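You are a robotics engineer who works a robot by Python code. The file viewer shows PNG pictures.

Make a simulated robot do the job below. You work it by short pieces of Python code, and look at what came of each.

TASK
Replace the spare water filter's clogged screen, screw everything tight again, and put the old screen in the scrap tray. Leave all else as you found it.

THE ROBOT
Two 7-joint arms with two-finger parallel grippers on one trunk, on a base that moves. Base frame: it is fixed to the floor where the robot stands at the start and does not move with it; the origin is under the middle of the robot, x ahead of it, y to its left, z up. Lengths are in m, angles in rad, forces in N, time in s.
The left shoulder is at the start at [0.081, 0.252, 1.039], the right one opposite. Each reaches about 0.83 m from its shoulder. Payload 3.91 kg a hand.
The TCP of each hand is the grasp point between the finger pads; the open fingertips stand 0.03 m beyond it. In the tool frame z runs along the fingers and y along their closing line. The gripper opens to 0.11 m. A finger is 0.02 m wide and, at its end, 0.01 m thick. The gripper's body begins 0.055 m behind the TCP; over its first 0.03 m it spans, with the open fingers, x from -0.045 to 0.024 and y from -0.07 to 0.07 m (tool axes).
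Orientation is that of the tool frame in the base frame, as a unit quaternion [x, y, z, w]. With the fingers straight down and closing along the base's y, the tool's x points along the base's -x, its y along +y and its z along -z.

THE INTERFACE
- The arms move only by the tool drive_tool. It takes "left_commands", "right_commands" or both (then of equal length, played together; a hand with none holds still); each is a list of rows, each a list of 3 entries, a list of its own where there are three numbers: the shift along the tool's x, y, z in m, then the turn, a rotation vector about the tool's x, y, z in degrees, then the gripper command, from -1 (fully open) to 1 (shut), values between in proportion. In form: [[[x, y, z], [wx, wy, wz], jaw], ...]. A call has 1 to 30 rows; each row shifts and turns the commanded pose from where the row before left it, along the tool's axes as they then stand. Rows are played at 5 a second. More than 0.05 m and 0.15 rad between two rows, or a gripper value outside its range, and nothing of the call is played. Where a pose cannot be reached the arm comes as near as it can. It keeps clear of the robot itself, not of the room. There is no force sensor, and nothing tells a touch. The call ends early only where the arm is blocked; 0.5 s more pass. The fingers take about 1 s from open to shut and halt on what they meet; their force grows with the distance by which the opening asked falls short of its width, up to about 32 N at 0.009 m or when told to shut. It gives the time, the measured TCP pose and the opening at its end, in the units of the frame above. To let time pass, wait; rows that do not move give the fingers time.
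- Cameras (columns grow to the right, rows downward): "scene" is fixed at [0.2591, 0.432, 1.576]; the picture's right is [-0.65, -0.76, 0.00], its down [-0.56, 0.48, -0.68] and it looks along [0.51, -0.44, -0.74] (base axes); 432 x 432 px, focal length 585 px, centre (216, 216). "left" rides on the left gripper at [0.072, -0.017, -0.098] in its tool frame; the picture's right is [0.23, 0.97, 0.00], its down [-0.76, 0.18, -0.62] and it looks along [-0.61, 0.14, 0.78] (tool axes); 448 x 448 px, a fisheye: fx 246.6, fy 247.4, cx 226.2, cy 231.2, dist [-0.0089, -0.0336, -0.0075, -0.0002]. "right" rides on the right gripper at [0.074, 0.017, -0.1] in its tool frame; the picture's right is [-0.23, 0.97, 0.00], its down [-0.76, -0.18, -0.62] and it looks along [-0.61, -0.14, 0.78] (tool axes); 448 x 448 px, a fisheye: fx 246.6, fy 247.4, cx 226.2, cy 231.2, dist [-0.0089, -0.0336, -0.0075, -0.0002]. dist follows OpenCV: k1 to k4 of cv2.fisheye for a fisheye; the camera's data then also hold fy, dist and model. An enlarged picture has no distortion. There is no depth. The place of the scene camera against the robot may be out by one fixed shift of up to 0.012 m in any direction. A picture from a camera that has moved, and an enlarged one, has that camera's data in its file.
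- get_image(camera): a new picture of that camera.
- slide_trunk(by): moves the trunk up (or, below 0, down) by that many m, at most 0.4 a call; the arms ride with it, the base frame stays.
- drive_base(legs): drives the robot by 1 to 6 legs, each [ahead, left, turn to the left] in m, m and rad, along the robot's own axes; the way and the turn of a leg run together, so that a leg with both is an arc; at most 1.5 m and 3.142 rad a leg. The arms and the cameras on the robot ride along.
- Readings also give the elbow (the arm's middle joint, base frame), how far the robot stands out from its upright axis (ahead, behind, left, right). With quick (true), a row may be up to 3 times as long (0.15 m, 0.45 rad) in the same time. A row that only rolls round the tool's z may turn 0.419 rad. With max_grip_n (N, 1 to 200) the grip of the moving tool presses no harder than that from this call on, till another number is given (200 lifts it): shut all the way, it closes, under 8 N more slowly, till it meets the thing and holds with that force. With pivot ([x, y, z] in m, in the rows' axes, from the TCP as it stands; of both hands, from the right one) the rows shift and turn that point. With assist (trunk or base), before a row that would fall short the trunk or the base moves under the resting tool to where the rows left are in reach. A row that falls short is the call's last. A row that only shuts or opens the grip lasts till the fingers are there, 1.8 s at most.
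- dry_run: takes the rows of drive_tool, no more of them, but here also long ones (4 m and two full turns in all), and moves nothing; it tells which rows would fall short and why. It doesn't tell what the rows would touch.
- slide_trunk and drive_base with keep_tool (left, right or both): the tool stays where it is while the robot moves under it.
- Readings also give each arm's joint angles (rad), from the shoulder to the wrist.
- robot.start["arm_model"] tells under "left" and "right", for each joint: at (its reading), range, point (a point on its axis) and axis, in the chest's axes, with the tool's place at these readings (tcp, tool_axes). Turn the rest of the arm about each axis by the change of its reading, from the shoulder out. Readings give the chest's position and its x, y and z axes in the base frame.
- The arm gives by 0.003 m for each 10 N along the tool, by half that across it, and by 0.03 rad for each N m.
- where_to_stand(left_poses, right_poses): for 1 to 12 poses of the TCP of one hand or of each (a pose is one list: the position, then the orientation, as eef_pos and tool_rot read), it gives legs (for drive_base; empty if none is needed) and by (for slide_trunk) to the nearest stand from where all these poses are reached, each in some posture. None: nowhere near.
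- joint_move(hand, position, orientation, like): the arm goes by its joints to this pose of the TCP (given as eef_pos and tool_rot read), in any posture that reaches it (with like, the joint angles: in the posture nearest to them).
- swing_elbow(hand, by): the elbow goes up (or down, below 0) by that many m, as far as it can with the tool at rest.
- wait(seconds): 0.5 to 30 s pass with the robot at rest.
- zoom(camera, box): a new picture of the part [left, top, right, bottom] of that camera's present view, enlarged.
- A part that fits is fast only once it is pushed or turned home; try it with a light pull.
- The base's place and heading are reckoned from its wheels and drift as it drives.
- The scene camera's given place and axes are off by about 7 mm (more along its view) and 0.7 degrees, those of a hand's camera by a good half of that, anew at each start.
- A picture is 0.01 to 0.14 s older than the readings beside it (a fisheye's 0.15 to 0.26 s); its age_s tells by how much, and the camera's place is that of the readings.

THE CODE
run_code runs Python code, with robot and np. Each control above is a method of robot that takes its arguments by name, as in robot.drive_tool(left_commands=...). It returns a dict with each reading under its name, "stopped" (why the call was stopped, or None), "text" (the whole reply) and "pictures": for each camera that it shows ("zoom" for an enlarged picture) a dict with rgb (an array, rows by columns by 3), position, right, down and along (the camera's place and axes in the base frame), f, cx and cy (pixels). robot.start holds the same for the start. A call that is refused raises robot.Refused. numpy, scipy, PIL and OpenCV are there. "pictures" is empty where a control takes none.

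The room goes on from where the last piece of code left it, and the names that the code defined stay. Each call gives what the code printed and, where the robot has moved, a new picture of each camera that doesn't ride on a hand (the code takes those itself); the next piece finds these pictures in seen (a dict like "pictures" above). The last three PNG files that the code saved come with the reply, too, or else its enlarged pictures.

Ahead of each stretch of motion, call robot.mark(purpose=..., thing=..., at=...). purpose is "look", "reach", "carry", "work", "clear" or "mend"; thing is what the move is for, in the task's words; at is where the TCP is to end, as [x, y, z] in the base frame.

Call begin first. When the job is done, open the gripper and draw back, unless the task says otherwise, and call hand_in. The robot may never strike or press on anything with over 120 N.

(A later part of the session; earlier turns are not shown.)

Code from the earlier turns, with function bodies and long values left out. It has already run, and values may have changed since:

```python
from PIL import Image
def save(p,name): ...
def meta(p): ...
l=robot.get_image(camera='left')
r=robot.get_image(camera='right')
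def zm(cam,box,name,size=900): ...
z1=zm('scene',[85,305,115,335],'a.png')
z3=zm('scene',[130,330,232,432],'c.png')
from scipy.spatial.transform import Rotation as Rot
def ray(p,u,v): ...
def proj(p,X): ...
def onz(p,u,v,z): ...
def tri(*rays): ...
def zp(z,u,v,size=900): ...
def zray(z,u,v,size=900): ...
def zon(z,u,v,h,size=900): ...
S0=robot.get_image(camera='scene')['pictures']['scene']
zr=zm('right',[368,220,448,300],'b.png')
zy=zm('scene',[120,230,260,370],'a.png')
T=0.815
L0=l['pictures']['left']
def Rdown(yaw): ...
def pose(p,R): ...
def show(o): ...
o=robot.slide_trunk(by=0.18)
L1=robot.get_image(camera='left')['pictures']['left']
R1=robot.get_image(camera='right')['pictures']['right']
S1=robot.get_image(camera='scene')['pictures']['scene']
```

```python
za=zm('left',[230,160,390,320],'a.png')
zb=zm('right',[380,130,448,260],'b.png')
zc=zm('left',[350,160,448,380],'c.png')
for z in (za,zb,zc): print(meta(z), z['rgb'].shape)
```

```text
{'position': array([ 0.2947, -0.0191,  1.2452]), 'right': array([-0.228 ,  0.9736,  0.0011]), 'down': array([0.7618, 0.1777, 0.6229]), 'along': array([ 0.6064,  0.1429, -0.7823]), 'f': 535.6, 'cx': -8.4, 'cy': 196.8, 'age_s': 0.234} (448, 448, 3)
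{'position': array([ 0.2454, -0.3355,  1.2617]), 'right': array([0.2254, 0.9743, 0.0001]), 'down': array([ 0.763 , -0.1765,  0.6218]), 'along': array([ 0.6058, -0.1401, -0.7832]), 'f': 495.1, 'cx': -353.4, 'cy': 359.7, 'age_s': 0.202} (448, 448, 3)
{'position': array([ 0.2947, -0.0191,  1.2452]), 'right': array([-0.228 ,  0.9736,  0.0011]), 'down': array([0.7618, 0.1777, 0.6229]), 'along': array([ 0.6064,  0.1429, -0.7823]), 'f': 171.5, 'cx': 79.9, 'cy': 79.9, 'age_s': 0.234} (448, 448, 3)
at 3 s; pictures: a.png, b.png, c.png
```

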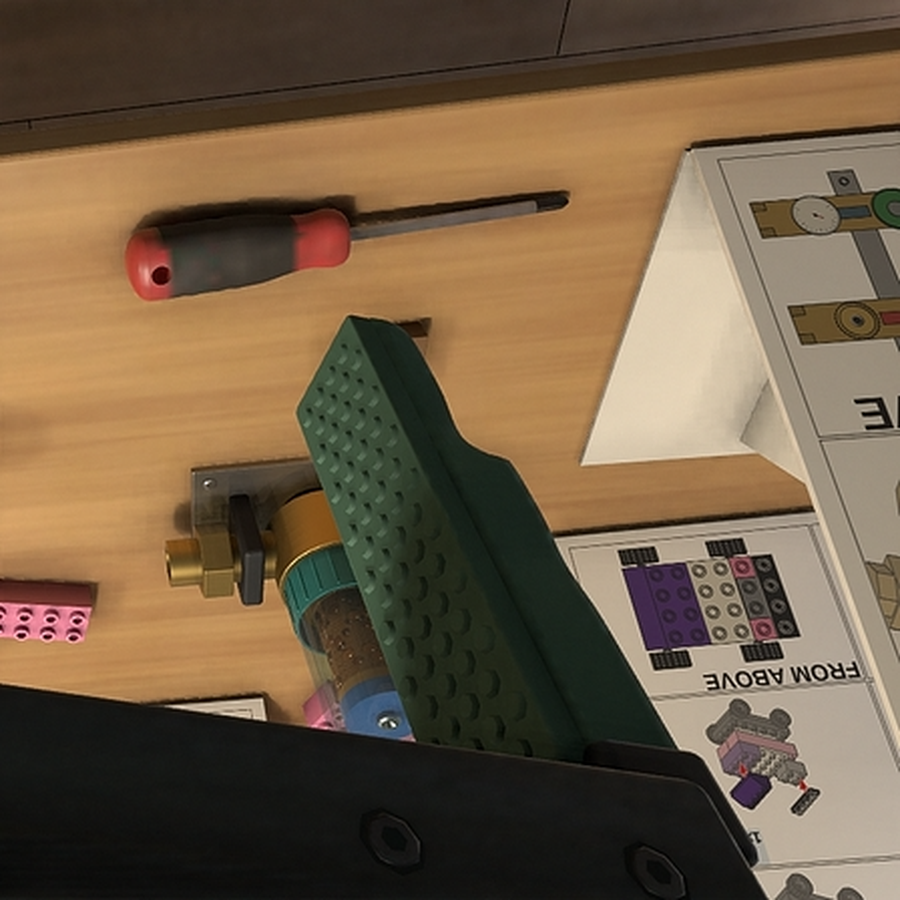

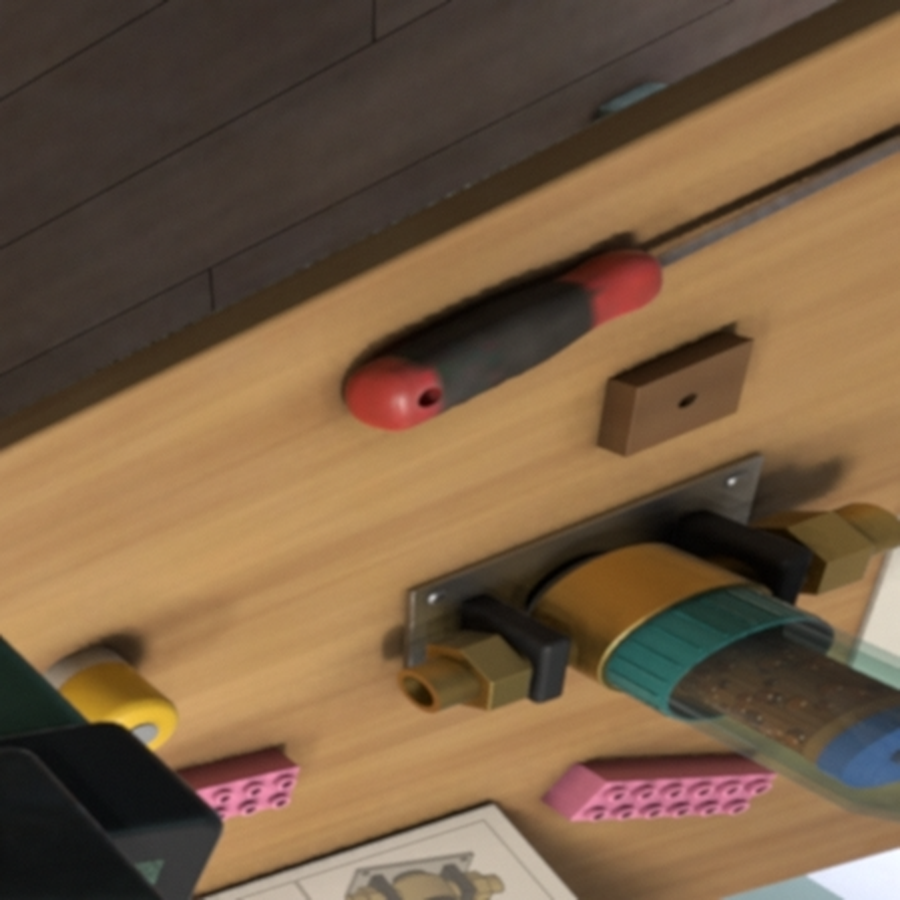

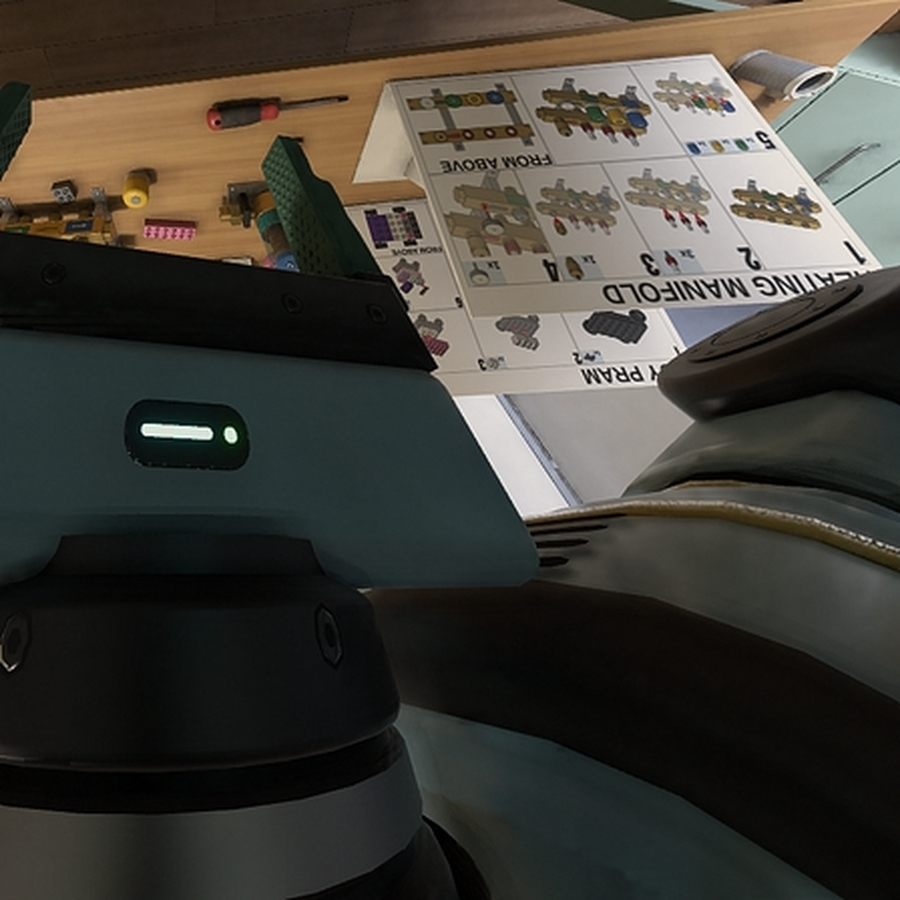

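```python
print('plate corner',tri(zray(za,193,470),zray(zb,412,591)), tri(zray(za,193,470),zray(zy,281,772)))
print('bolt',tri(zray(za,208,484),zray(zb,433,598),zray(zy,227,780)), tri(zray(za,208,484),zray(zb,433,598)))
print('sd hole',tri(zray(za,161,275),zray(zb,430,398)))
print('screw',tri(zray(za,388,723),zray(z1,438,450)))
print('block corner',tri(zray(za,428,337),zray(zb,752,339)), tri(zray(za,430,320),zray(zb,734,332)))
print('hole', tri(zray(zb,687,401),zray(z3,321,822)))
print('card corner', tri(zray(za,583,463),ray(L0,378,296)))
for h in (0.79,0.80,0.81):
    print(h,'new screen base',zon(zc,752,68,h),'card corner',zon(zc,714,54,h),zon(zc,388,82,h))
zd=zm('left',[425,175,448,215],'a.png'); print(meta(zd))
```

```text
plate corner (array([0.6512, 0.1837, 0.8073]), [0.005779972933482698, 0.005779972933482788]) (array([0.6627, 0.1961, 0.7865]), [0.011059702522713022, 0.011059702522712987])
bolt (array([0.6654, 0.2079, 0.7926]), [0.012572422935799493, 0.0022338145527448796, 0.010775580934216473]) (array([0.6569, 0.1941, 0.8097]), [0.006035834833631225, 0.006035834833631238])
sd hole (array([0.5211, 0.1177, 0.8321]), [0.006846860609358981, 0.006846860609358863])
screw (array([0.6766, 0.2757, 0.9334]), [0.00975034687456491, 0.009750346874564943])
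block corner (array([0.5337, 0.2606, 0.8161]), [0.007327059152638419, 0.007327059152638494]) (array([0.5333, 0.2651, 0.8042]), [0.005286692108015559, 0.005286692108015722])
hole (array([0.5583, 0.2683, 0.7981]), [0.004294857530041177, 0.004294857530041327])
card corner (array([0.6135, 0.4088, 0.7911]), [0.004001296550665063, 0.004001296550665125])
0.79 new screen base [0.2993 0.8279 0.79  ] card corner [0.2965 0.7522 0.79  ] [0.4333 0.347  0.79  ]
0.8 new screen base [0.2992 0.8092 0.8   ] card corner [0.2964 0.7352 0.8   ] [0.4303 0.339  0.8   ]
0.81 new screen base [0.2991 0.7906 0.81  ] card corner [0.2964 0.7183 0.81  ] [0.4272 0.331  0.81  ]
{'position': array([ 0.2947, -0.0191,  1.2452]), 'right': array([-0.228 ,  0.9736,  0.0011]), 'down': array([0.7618, 0.1777, 0.6229]), 'along': array([ 0.6064,  0.1429, -0.7823]), 'f': 1358.1, 'cx': -1477.9, 'cy': 527.3, 'age_s': 0.234}
at 3 s; pictures: a.png
```

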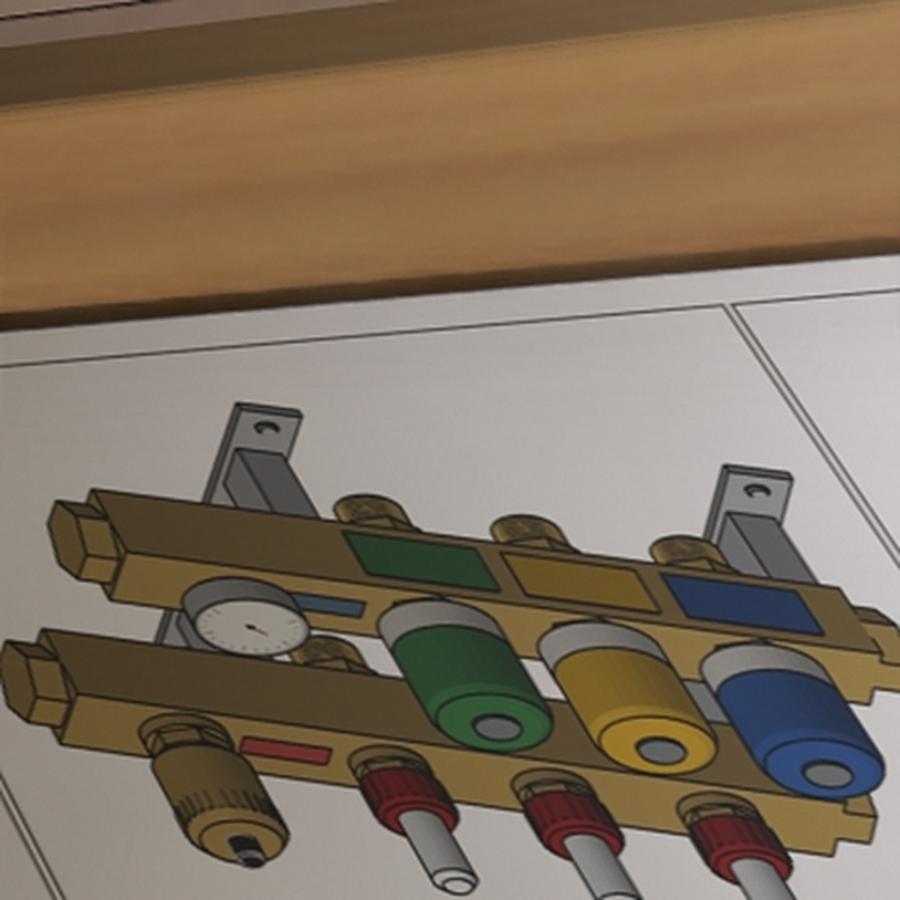

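```python
T=0.80
e1=zon(za,0,155,T); e2=zon(za,899,52,T); e3=zon(zc,30,101,T); e4=zon(zc,850,3,T)
print(e1,e2,e3,e4)
d=e4-e3; ang=np.degrees(np.arctan2(-d[0],d[1])); print(ang); d=e2-e1; print(np.degrees(np.arctan2(-d[0],d[1])))
a=np.radians(ang); U=np.array([np.cos(a),np.sin(a),0]); W=np.array([-np.sin(a),np.cos(a),0])
def uw(p): return np.array([p@U,p@W,p[2]])
print('edge',uw(e1),uw(e2))
print('card front',uw(zon(za,690,149,T)),'rear',uw(zon(za,583,463,T)),'left front',uw(zon(zc,714,54,T)),'pram',uw(zon(za,556,537,T)))
X,e=tri(zray(zc,470,312),ray(S1,33,395)); print('top corner?',uw(X),e)
o_,d_=zray(zc,470,312)
for h in (0.95,1.0,1.05): print(h,uw(o_+d_*(h-o_[2])/d_[2]),uw(zon(zc,460,393,h)),uw(onz(S1,33,395,h)),uw(onz(S1,100,12,h)))
print('filter card',uw(onz(S1,175,157,T)),uw(onz(S1,28,313,T)))
print('screw',uw(np.array([0.6766,0.2757,0.9334])),'tray',uw(onz(S0,340,195,T)),'new',uw(zon(zc,752,68,T)),'yellow',uw(np.array([0.6753,0.04,0.84])))
```

```text
[0.5036 0.0379 0.8   ] [0.3714 0.3961 0.8   ] [ 0.5746 -0.1481  0.8   ] [0.2116 0.8198 0.8   ]
20.55890149115597
20.24424498783359
edge [ 0.4848 -0.1414  0.8   ] [0.4869 0.2404 0.8   ]
card front [0.5217 0.1652 0.8   ] rear [0.7115 0.1585 0.8   ] left front [0.5358 0.5843 0.8   ] pram [0.7704 0.1553 0.8   ]
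top corner? [0.6744 0.1742 1.0484] [0.006086127204659484, 0.00608612720465974]
0.95 [0.8924 0.3234 0.95  ] [1.2901 0.4604 0.95  ] [0.7201 0.1533 0.95  ] [ 1.1737 -0.5841  0.95  ]
1.0 [0.7868 0.248  1.    ] [1.1172 0.3619 1.    ] [0.6941 0.1661 1.    ] [ 1.1115 -0.5124  1.    ]
1.05 [0.6813 0.1727 1.05  ] [0.9443 0.2633 1.05  ] [0.6681 0.1789 1.05  ] [ 1.0492 -0.4407  1.05  ]
filter card [ 0.8862 -0.4074  0.8   ] [0.8958 0.0139 0.8   ]
screw [0.7303 0.0205 0.9334] tray [ 0.5621 -0.466   0.8   ] new [0.5643 0.6526 0.8   ] yellow [ 0.6463 -0.1997  0.84  ]
at 3 s; pictures: none, as the robot has not moved
```

```python
robot.mark(purpose='reach',thing='water filter',at=[0.57,0.23,1.145])
o=robot.drive_base(legs=[[0.245,0.064,0.359]]); show(o)
def pic(c): return robot.get_image(camera=c)['pictures'][c]
L2=pic('left'); R2=pic('right'); S2=pic('scene')
print(meta(S2))
save(L2,'l.png'); save(R2,'r.png')
```

```text
None
time 5.2
left_eef_pos [0.5727, 0.2282, 1.1466]
left_tool_rot [-0.177, 0.984, -0.001, 0.0]
left_width 0.1101
left_joint angles [1.798, 0.175, -1.178, 1.843, 1.634, -1.953, 1.672]
left_elbow [0.4735, 0.4965, 1.2227]
right_eef_pos [0.65, -0.115, 1.1622]
right_tool_rot [-0.177, 0.984, -0.001, 0.0]
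right_width 0.1101
right_joint angles [1.545, 1.295, -0.768, 2.257, 1.848, -2.016, 0.991]
right_elbow [0.5638, -0.3751, 1.2148]
trunk travel left (down, up) [-0.478, 0.036]
robot x, y, heading [0.2292, 0.1057, 0.36]
stands out [0.434, 0.28, 0.347, 0.642]
chest position [0.2395, 0.1069, 1.23]
chest axes [[0.903, 0.3357, -0.268], [-0.3484, 0.9373, 0.0001], [0.2513, 0.0933, 0.9634]]
{'position': array([0.2591, 0.432 , 1.576 ]), 'right': array([-0.6492, -0.7606,  0.    ]), 'down': array([-0.5611,  0.4789, -0.6752]), 'along': array([ 0.5136, -0.4383, -0.7376]), 'f': 584.8, 'cx': 216.0, 'cy': 216.0, 'age_s': 0.073}
at 5 s; pictures: scene, l.png, r.png
```

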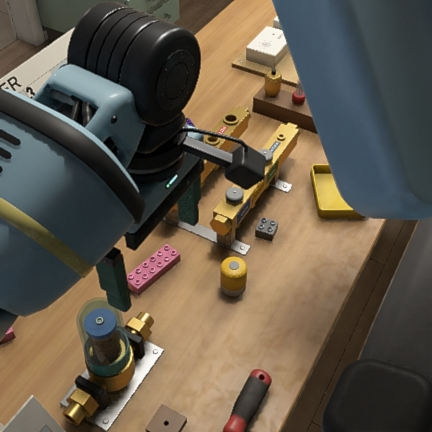

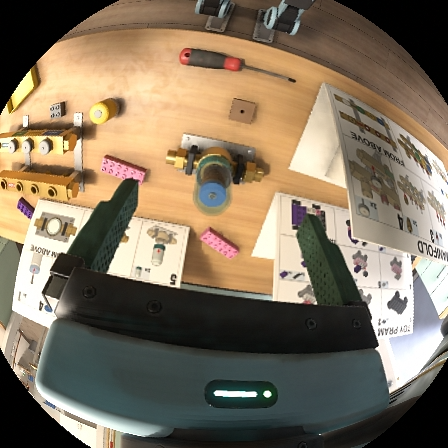

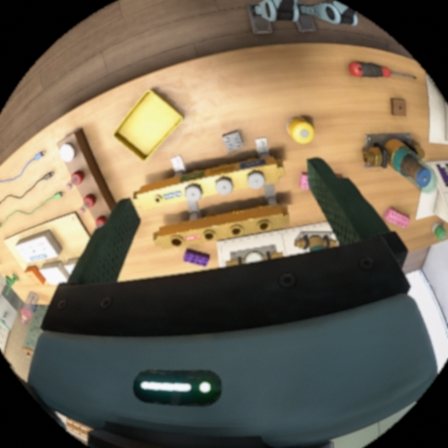

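```python
Zl2=zm('left',[160,90,275,215],'a.png',1100)
Zr2=zm('right',[350,90,445,195],'b.png',1100)
Zs2=zm('scene',[50,292,190,432],'c.png',1100)
```

```text
at 5 s; pictures: a.png, b.png, c.png
```

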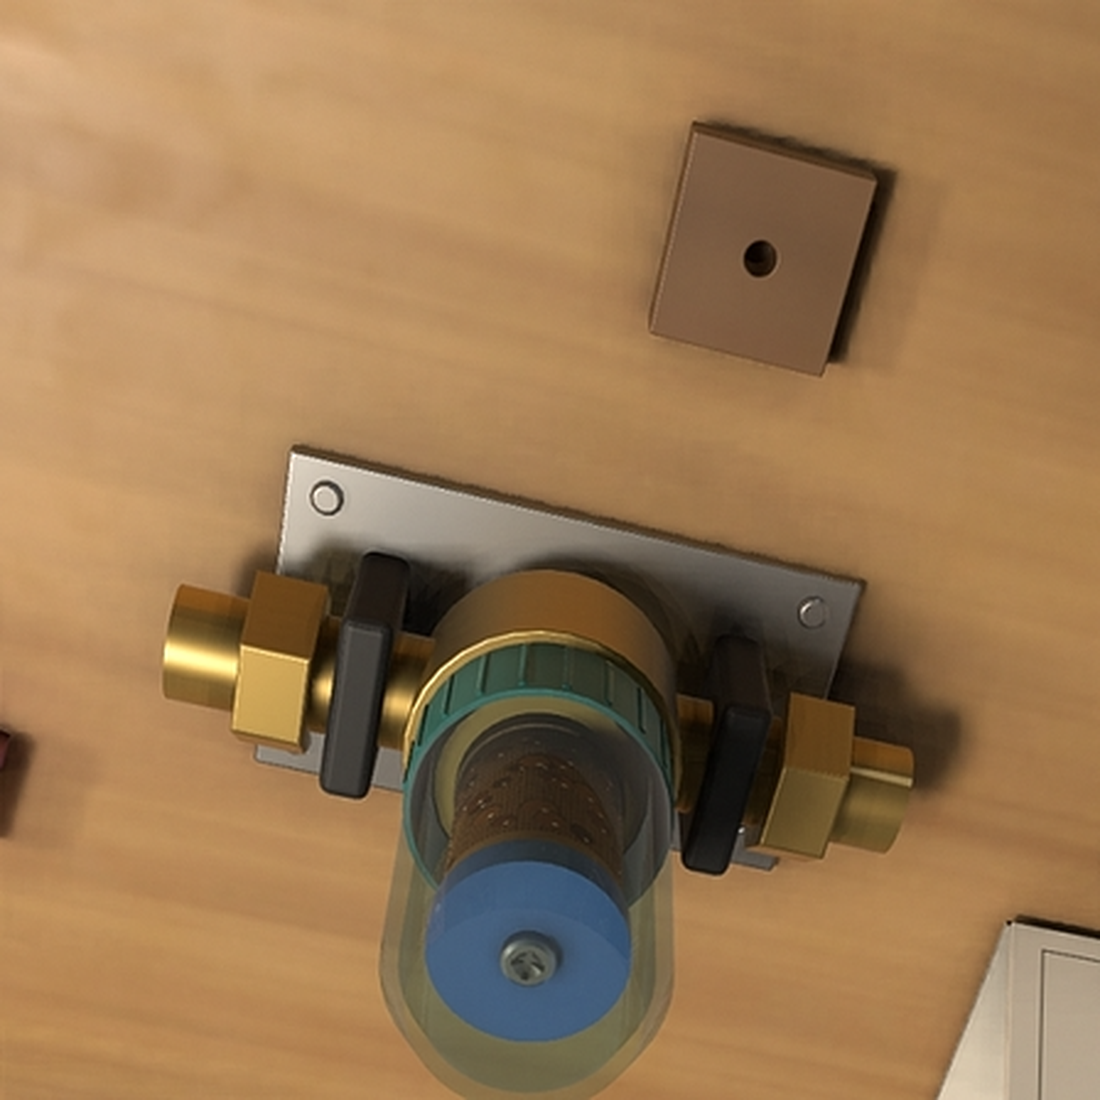

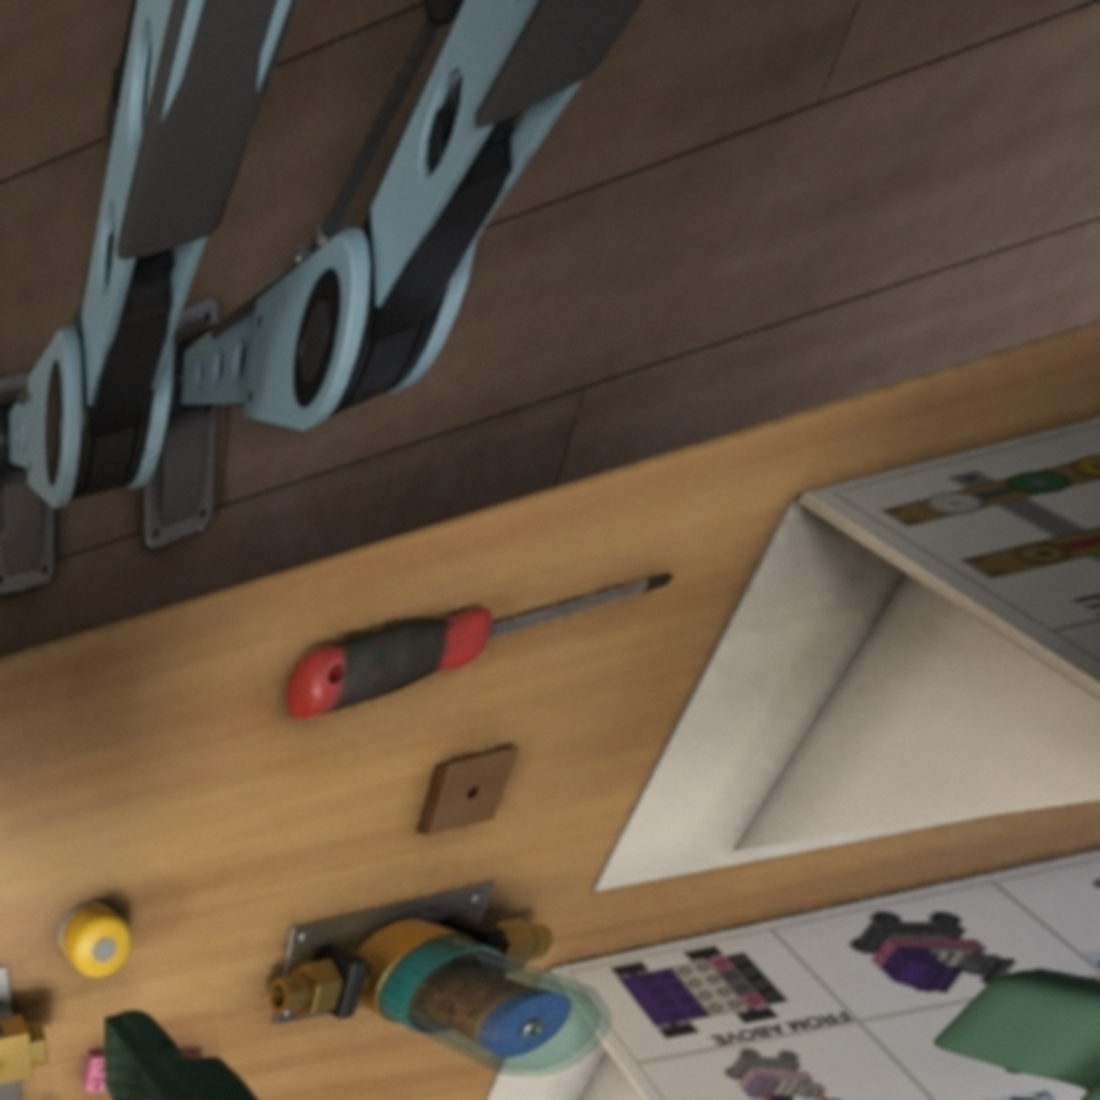

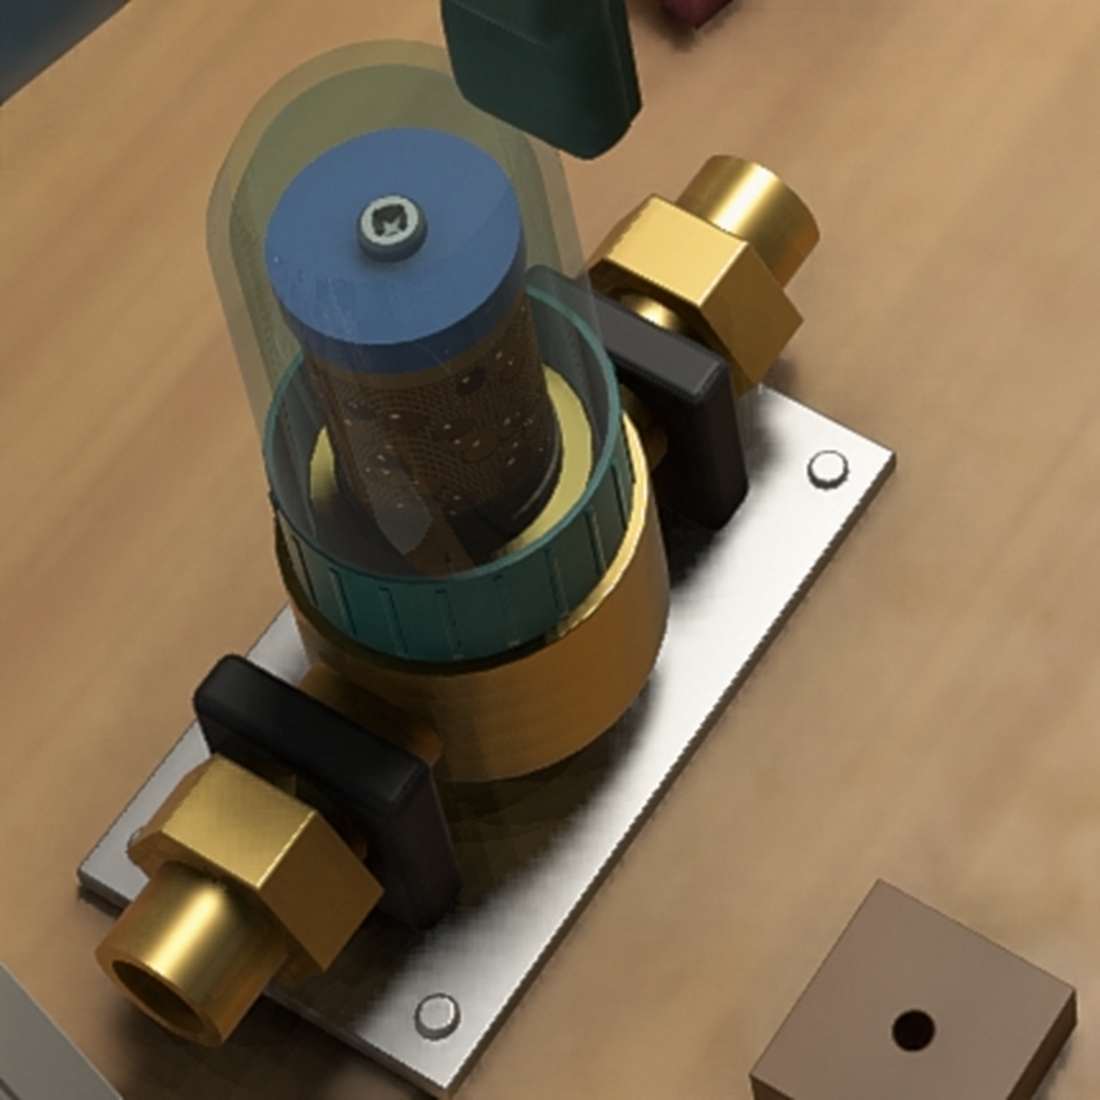

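```python
Zl2b=zm('left',[45,85,150,190],'a.png',1100)
Zr2b=zm('right',[165,95,325,205],'b.png',1100)
Zs2b=zm('scene',[120,140,300,320],'c.png',1100)
```

```text
at 5 s; pictures: a.png, b.png, c.png
```

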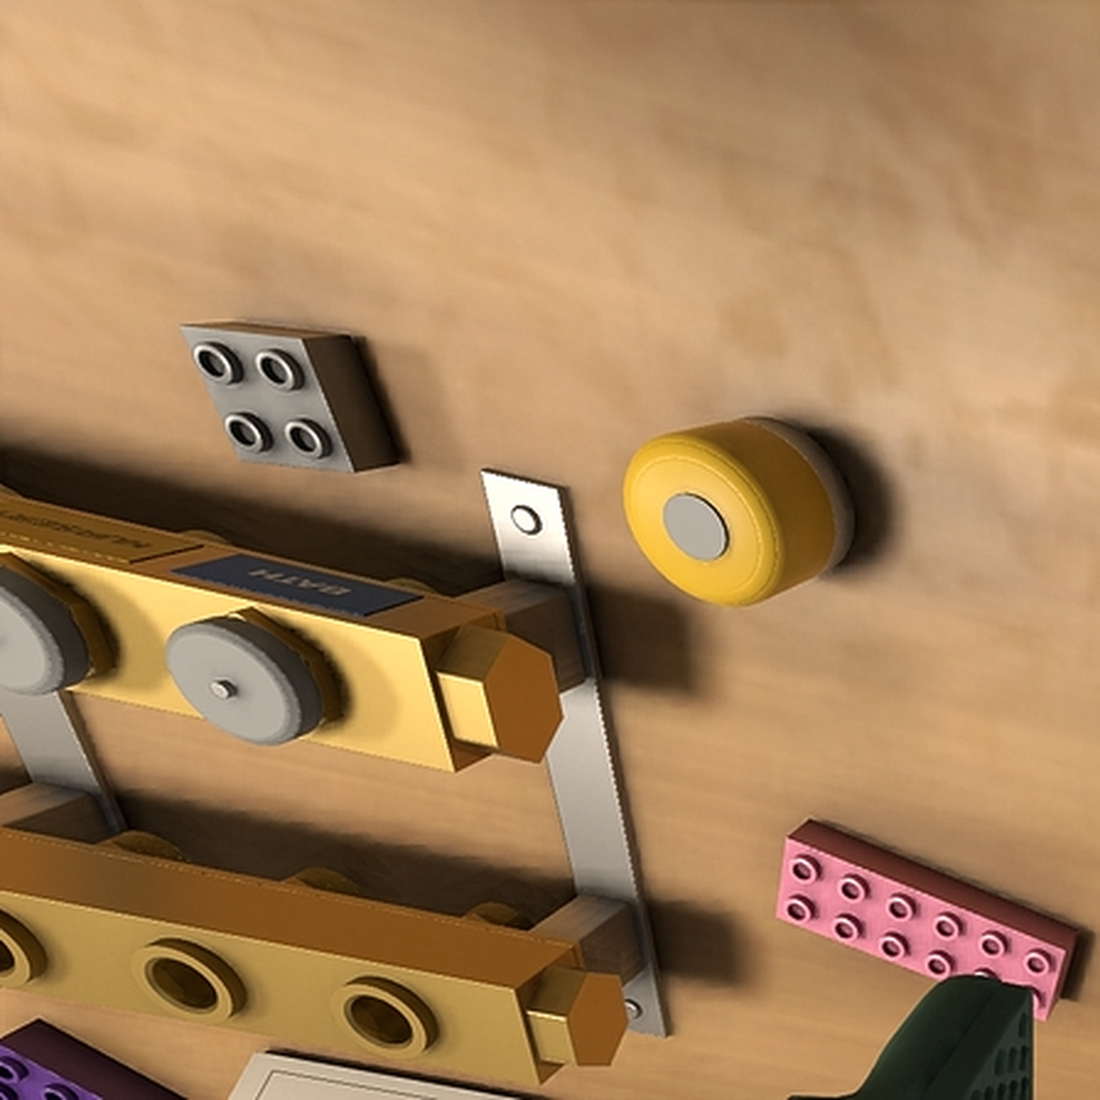

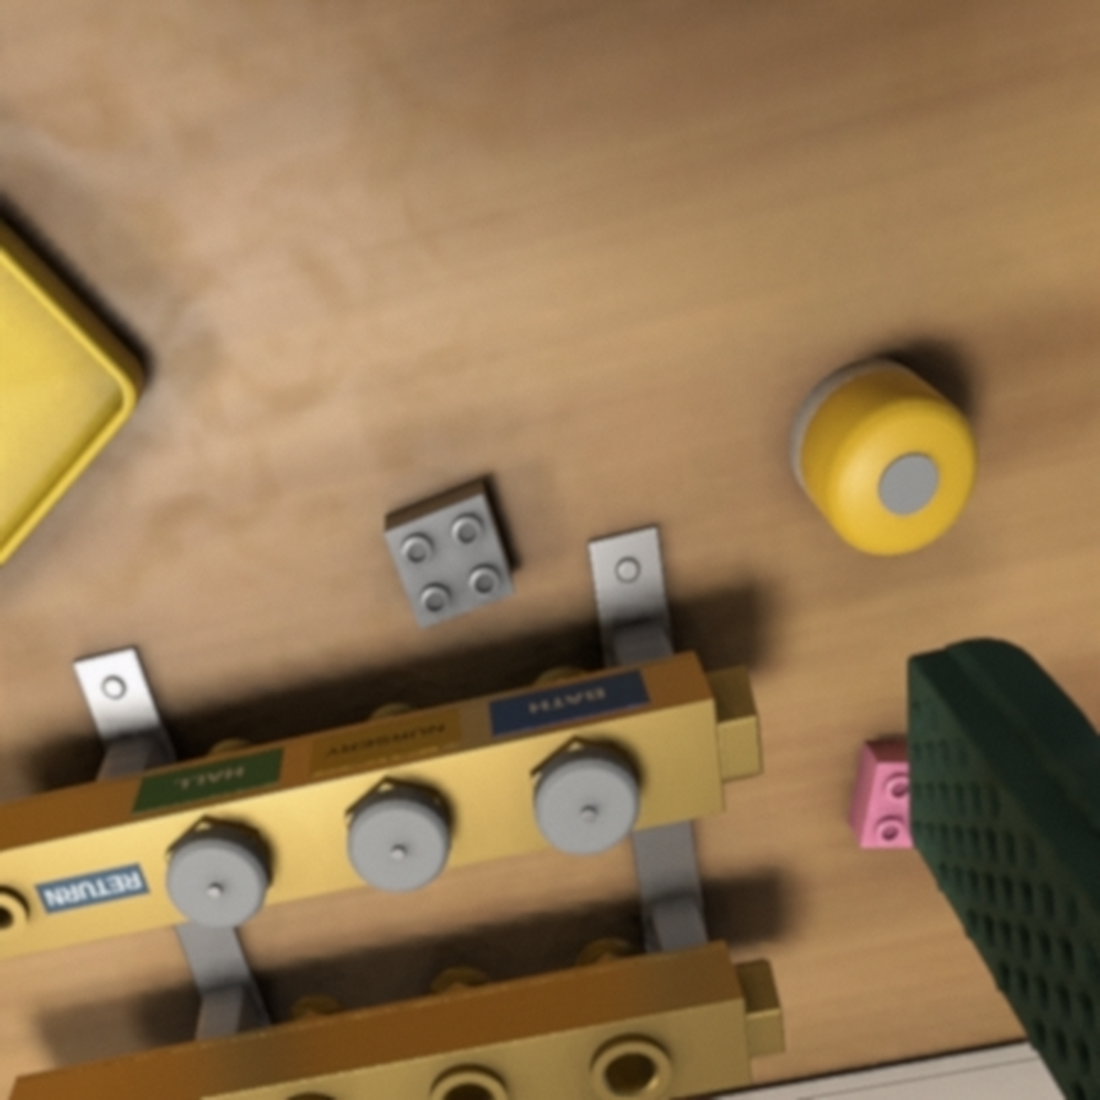

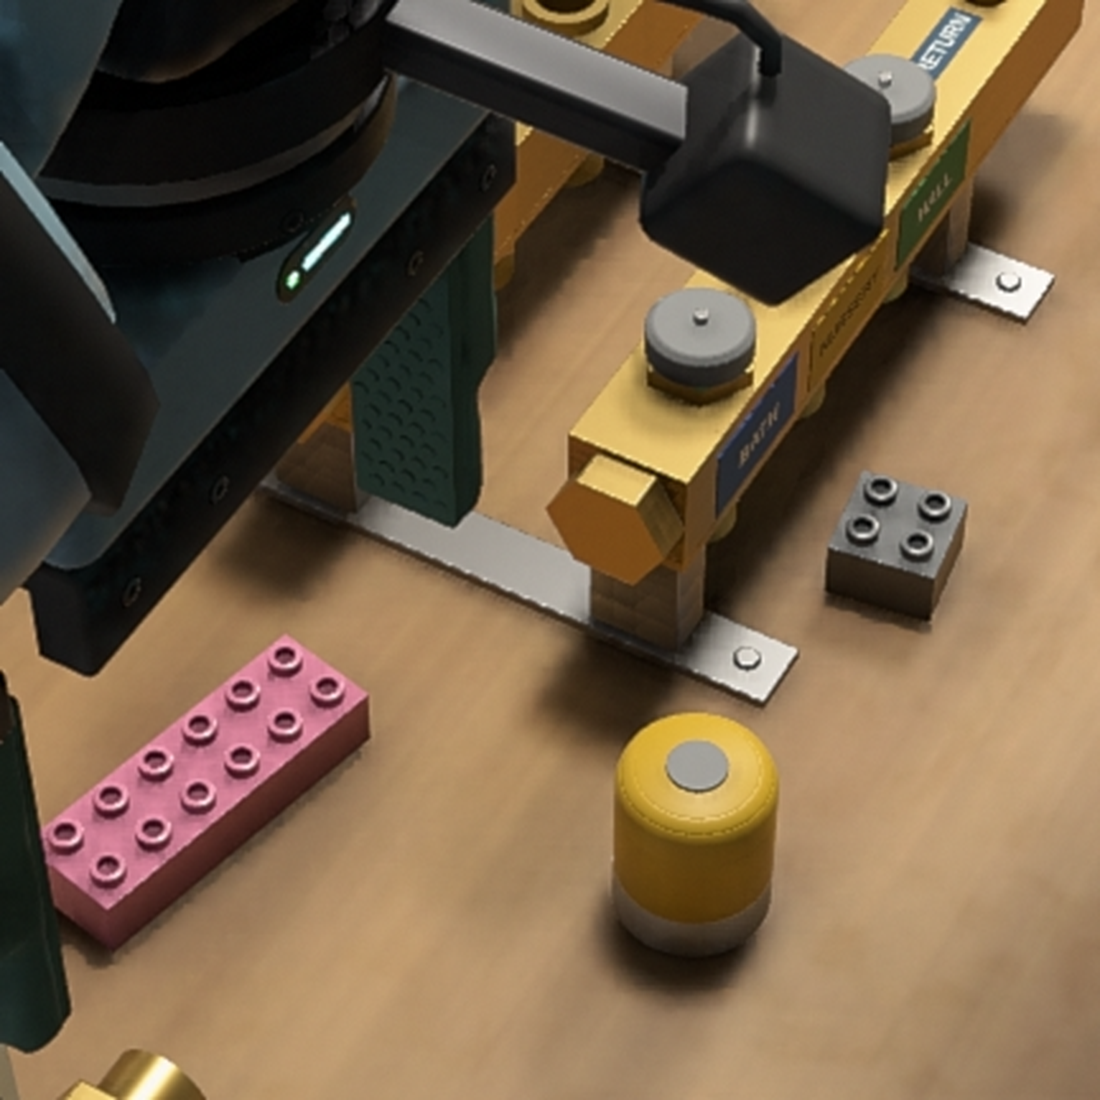

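```python
Zl2c=zm('left',[175,40,335,100],'a.png',1100)
Zs2c=zm('scene',[145,302,275,432],'b.png',1100)
Zl2d=zm('left',[340,100,448,300],'c.png',1100)
```

```text
at 5 s; pictures: a.png, b.png, c.png
```

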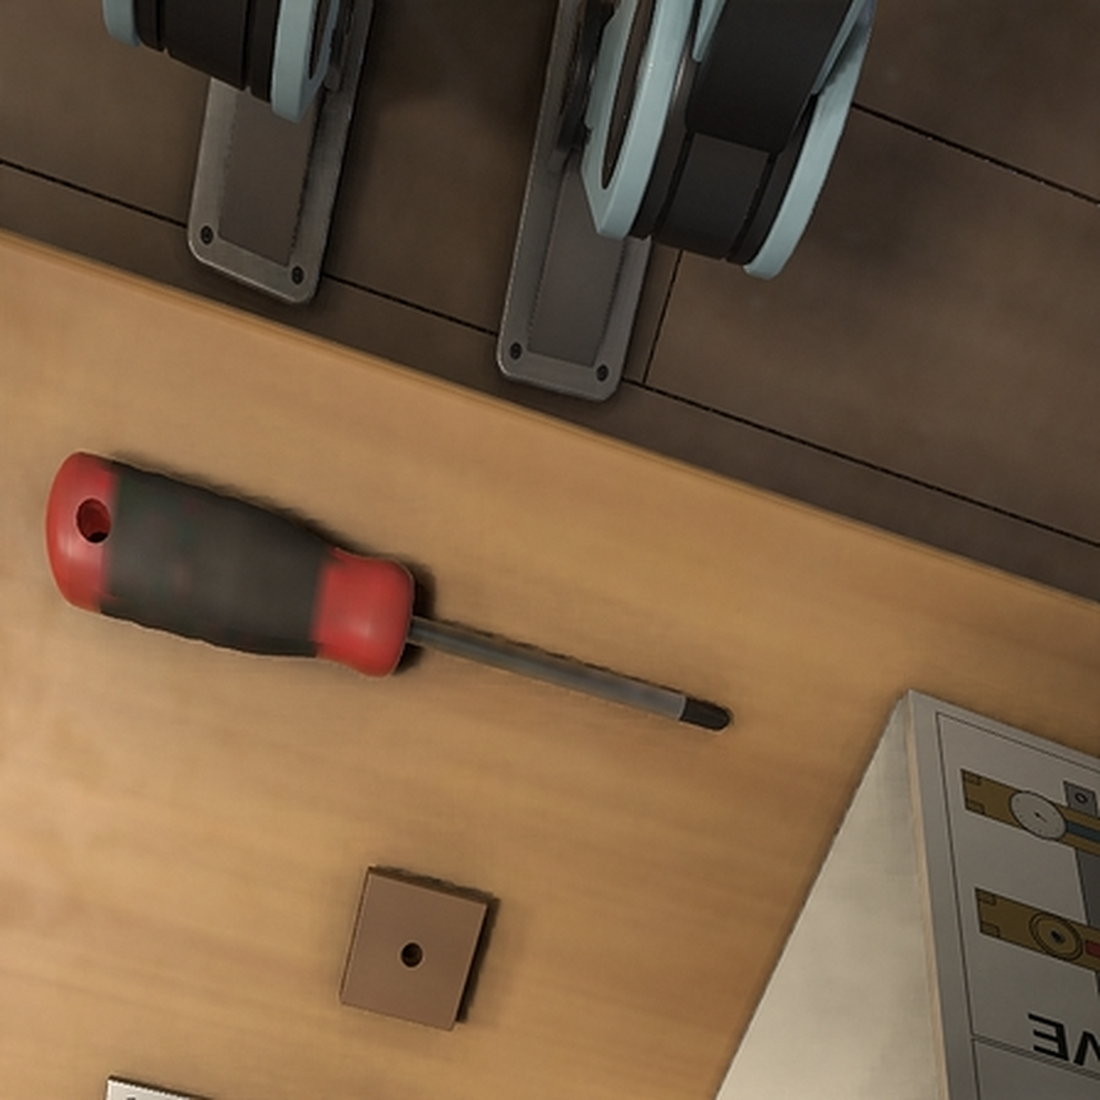

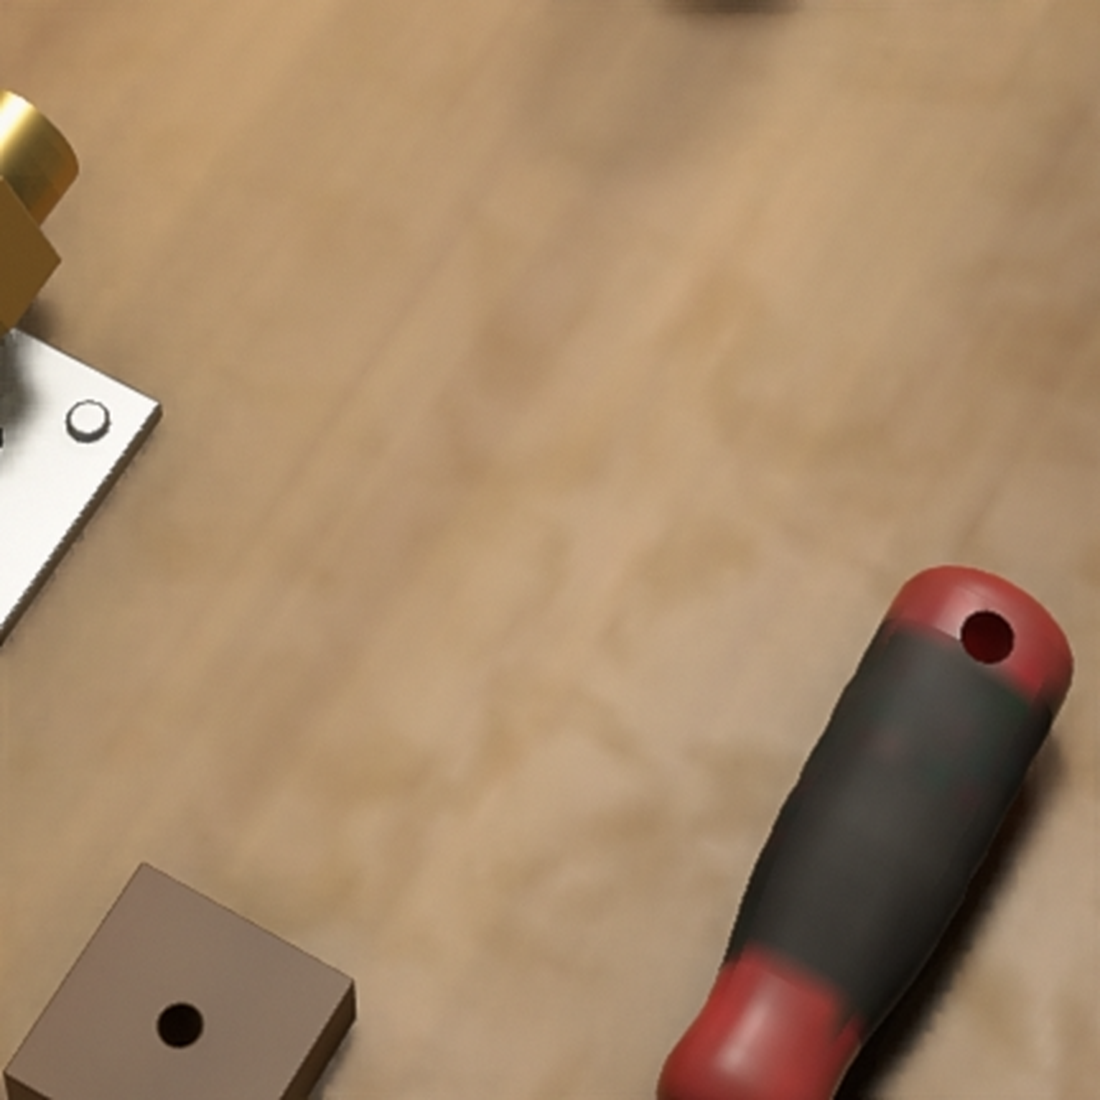

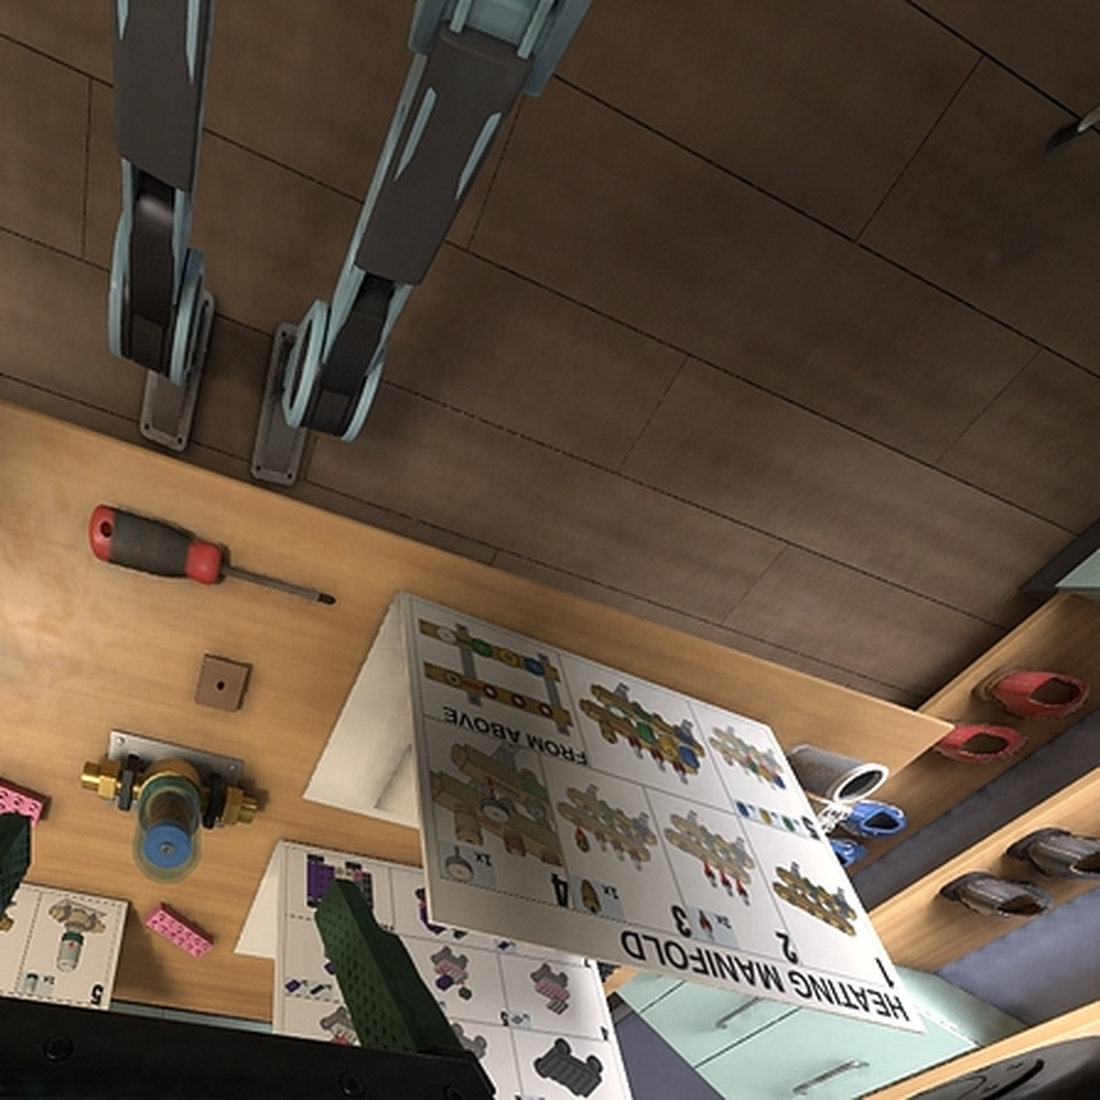

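```python
o_,d_=zray(Zl2d,835,790,1100); uv=proj(L2,o_+d_); print(uv)
try:
    Zl2e=zm('left',[int(uv[0])-10,int(uv[1])-10,int(uv[0])+10,int(uv[1])+10],'a.png',900)
except Exception as e:
    print(e)
    Zl2e=zm('left',[420,140,448,230],'a.png',900)
Zl2f=zm('left',[100,215,200,290],'b.png',900)
```

```text
[455.8288 188.3824]
465 is not a number from 0 to 448
at 5 s; pictures: a.png, b.png
```

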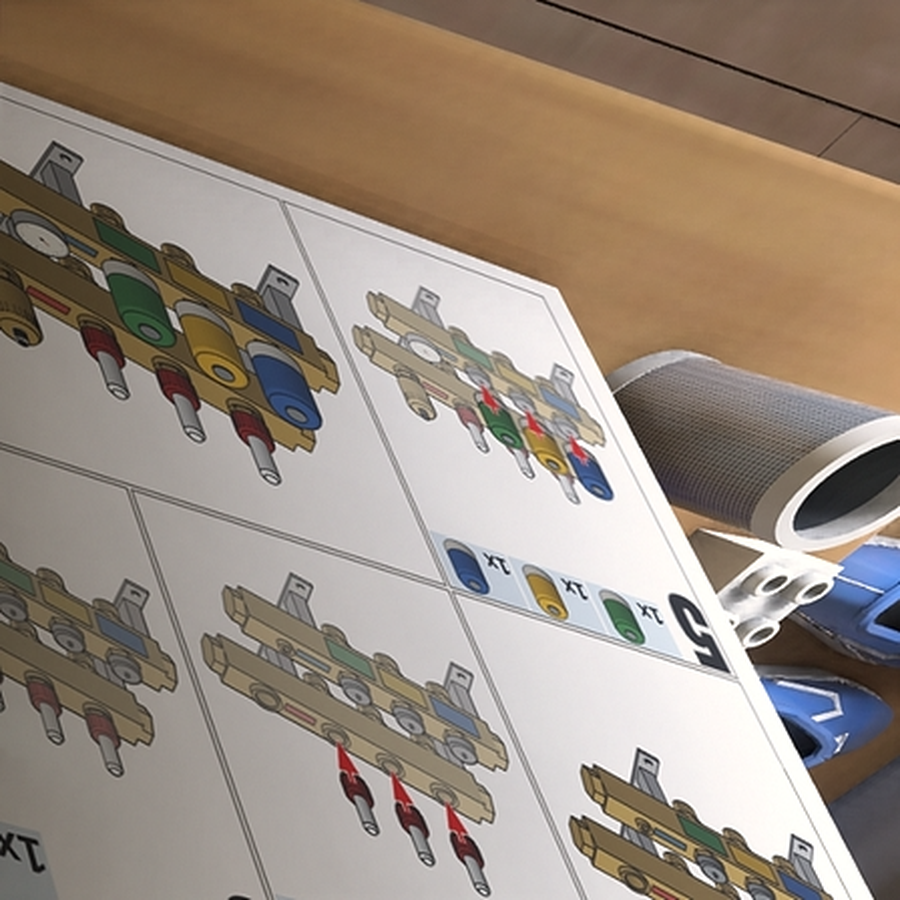

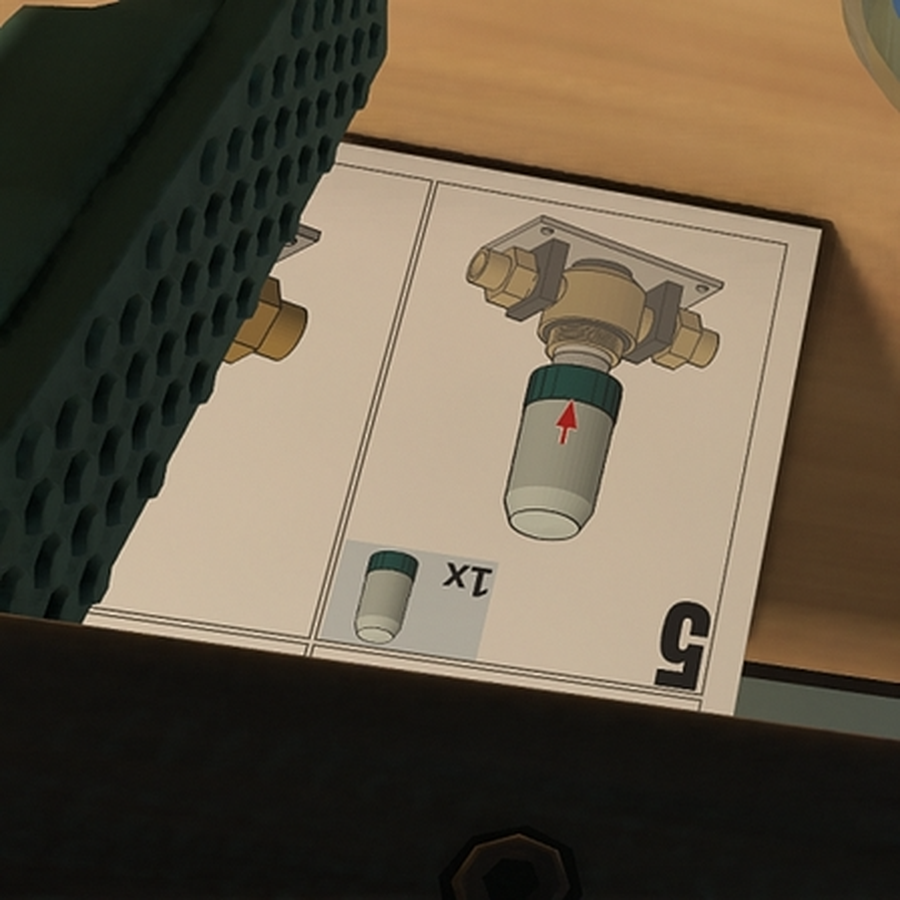

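```python
def mosaic(zs,name,size=550,cols=2):
    rows=(len(zs)+cols-1)//cols
    im=Image.new('RGB',(cols*size,rows*size))
    for i,z in enumerate(zs):
        im.paste(Image.fromarray(np.asarray(z['rgb']).astype('uint8')).resize((size,size),Image.LANCZOS),((i%cols)*size,(i//cols)*size))
    im.save(name)
def zz(cam,box): return robot.zoom(camera=cam,box=[int(round(b)) for b in box])['pictures']['zoom']
F=[zz('left',[105,170,155,220]),zz('left',[285,205,335,255]),zz('right',[105,190,155,240]),zz('right',[295,150,345,200])]
mosaic(F,'a.png')
```

```text
at 5 s; pictures: a.png
```

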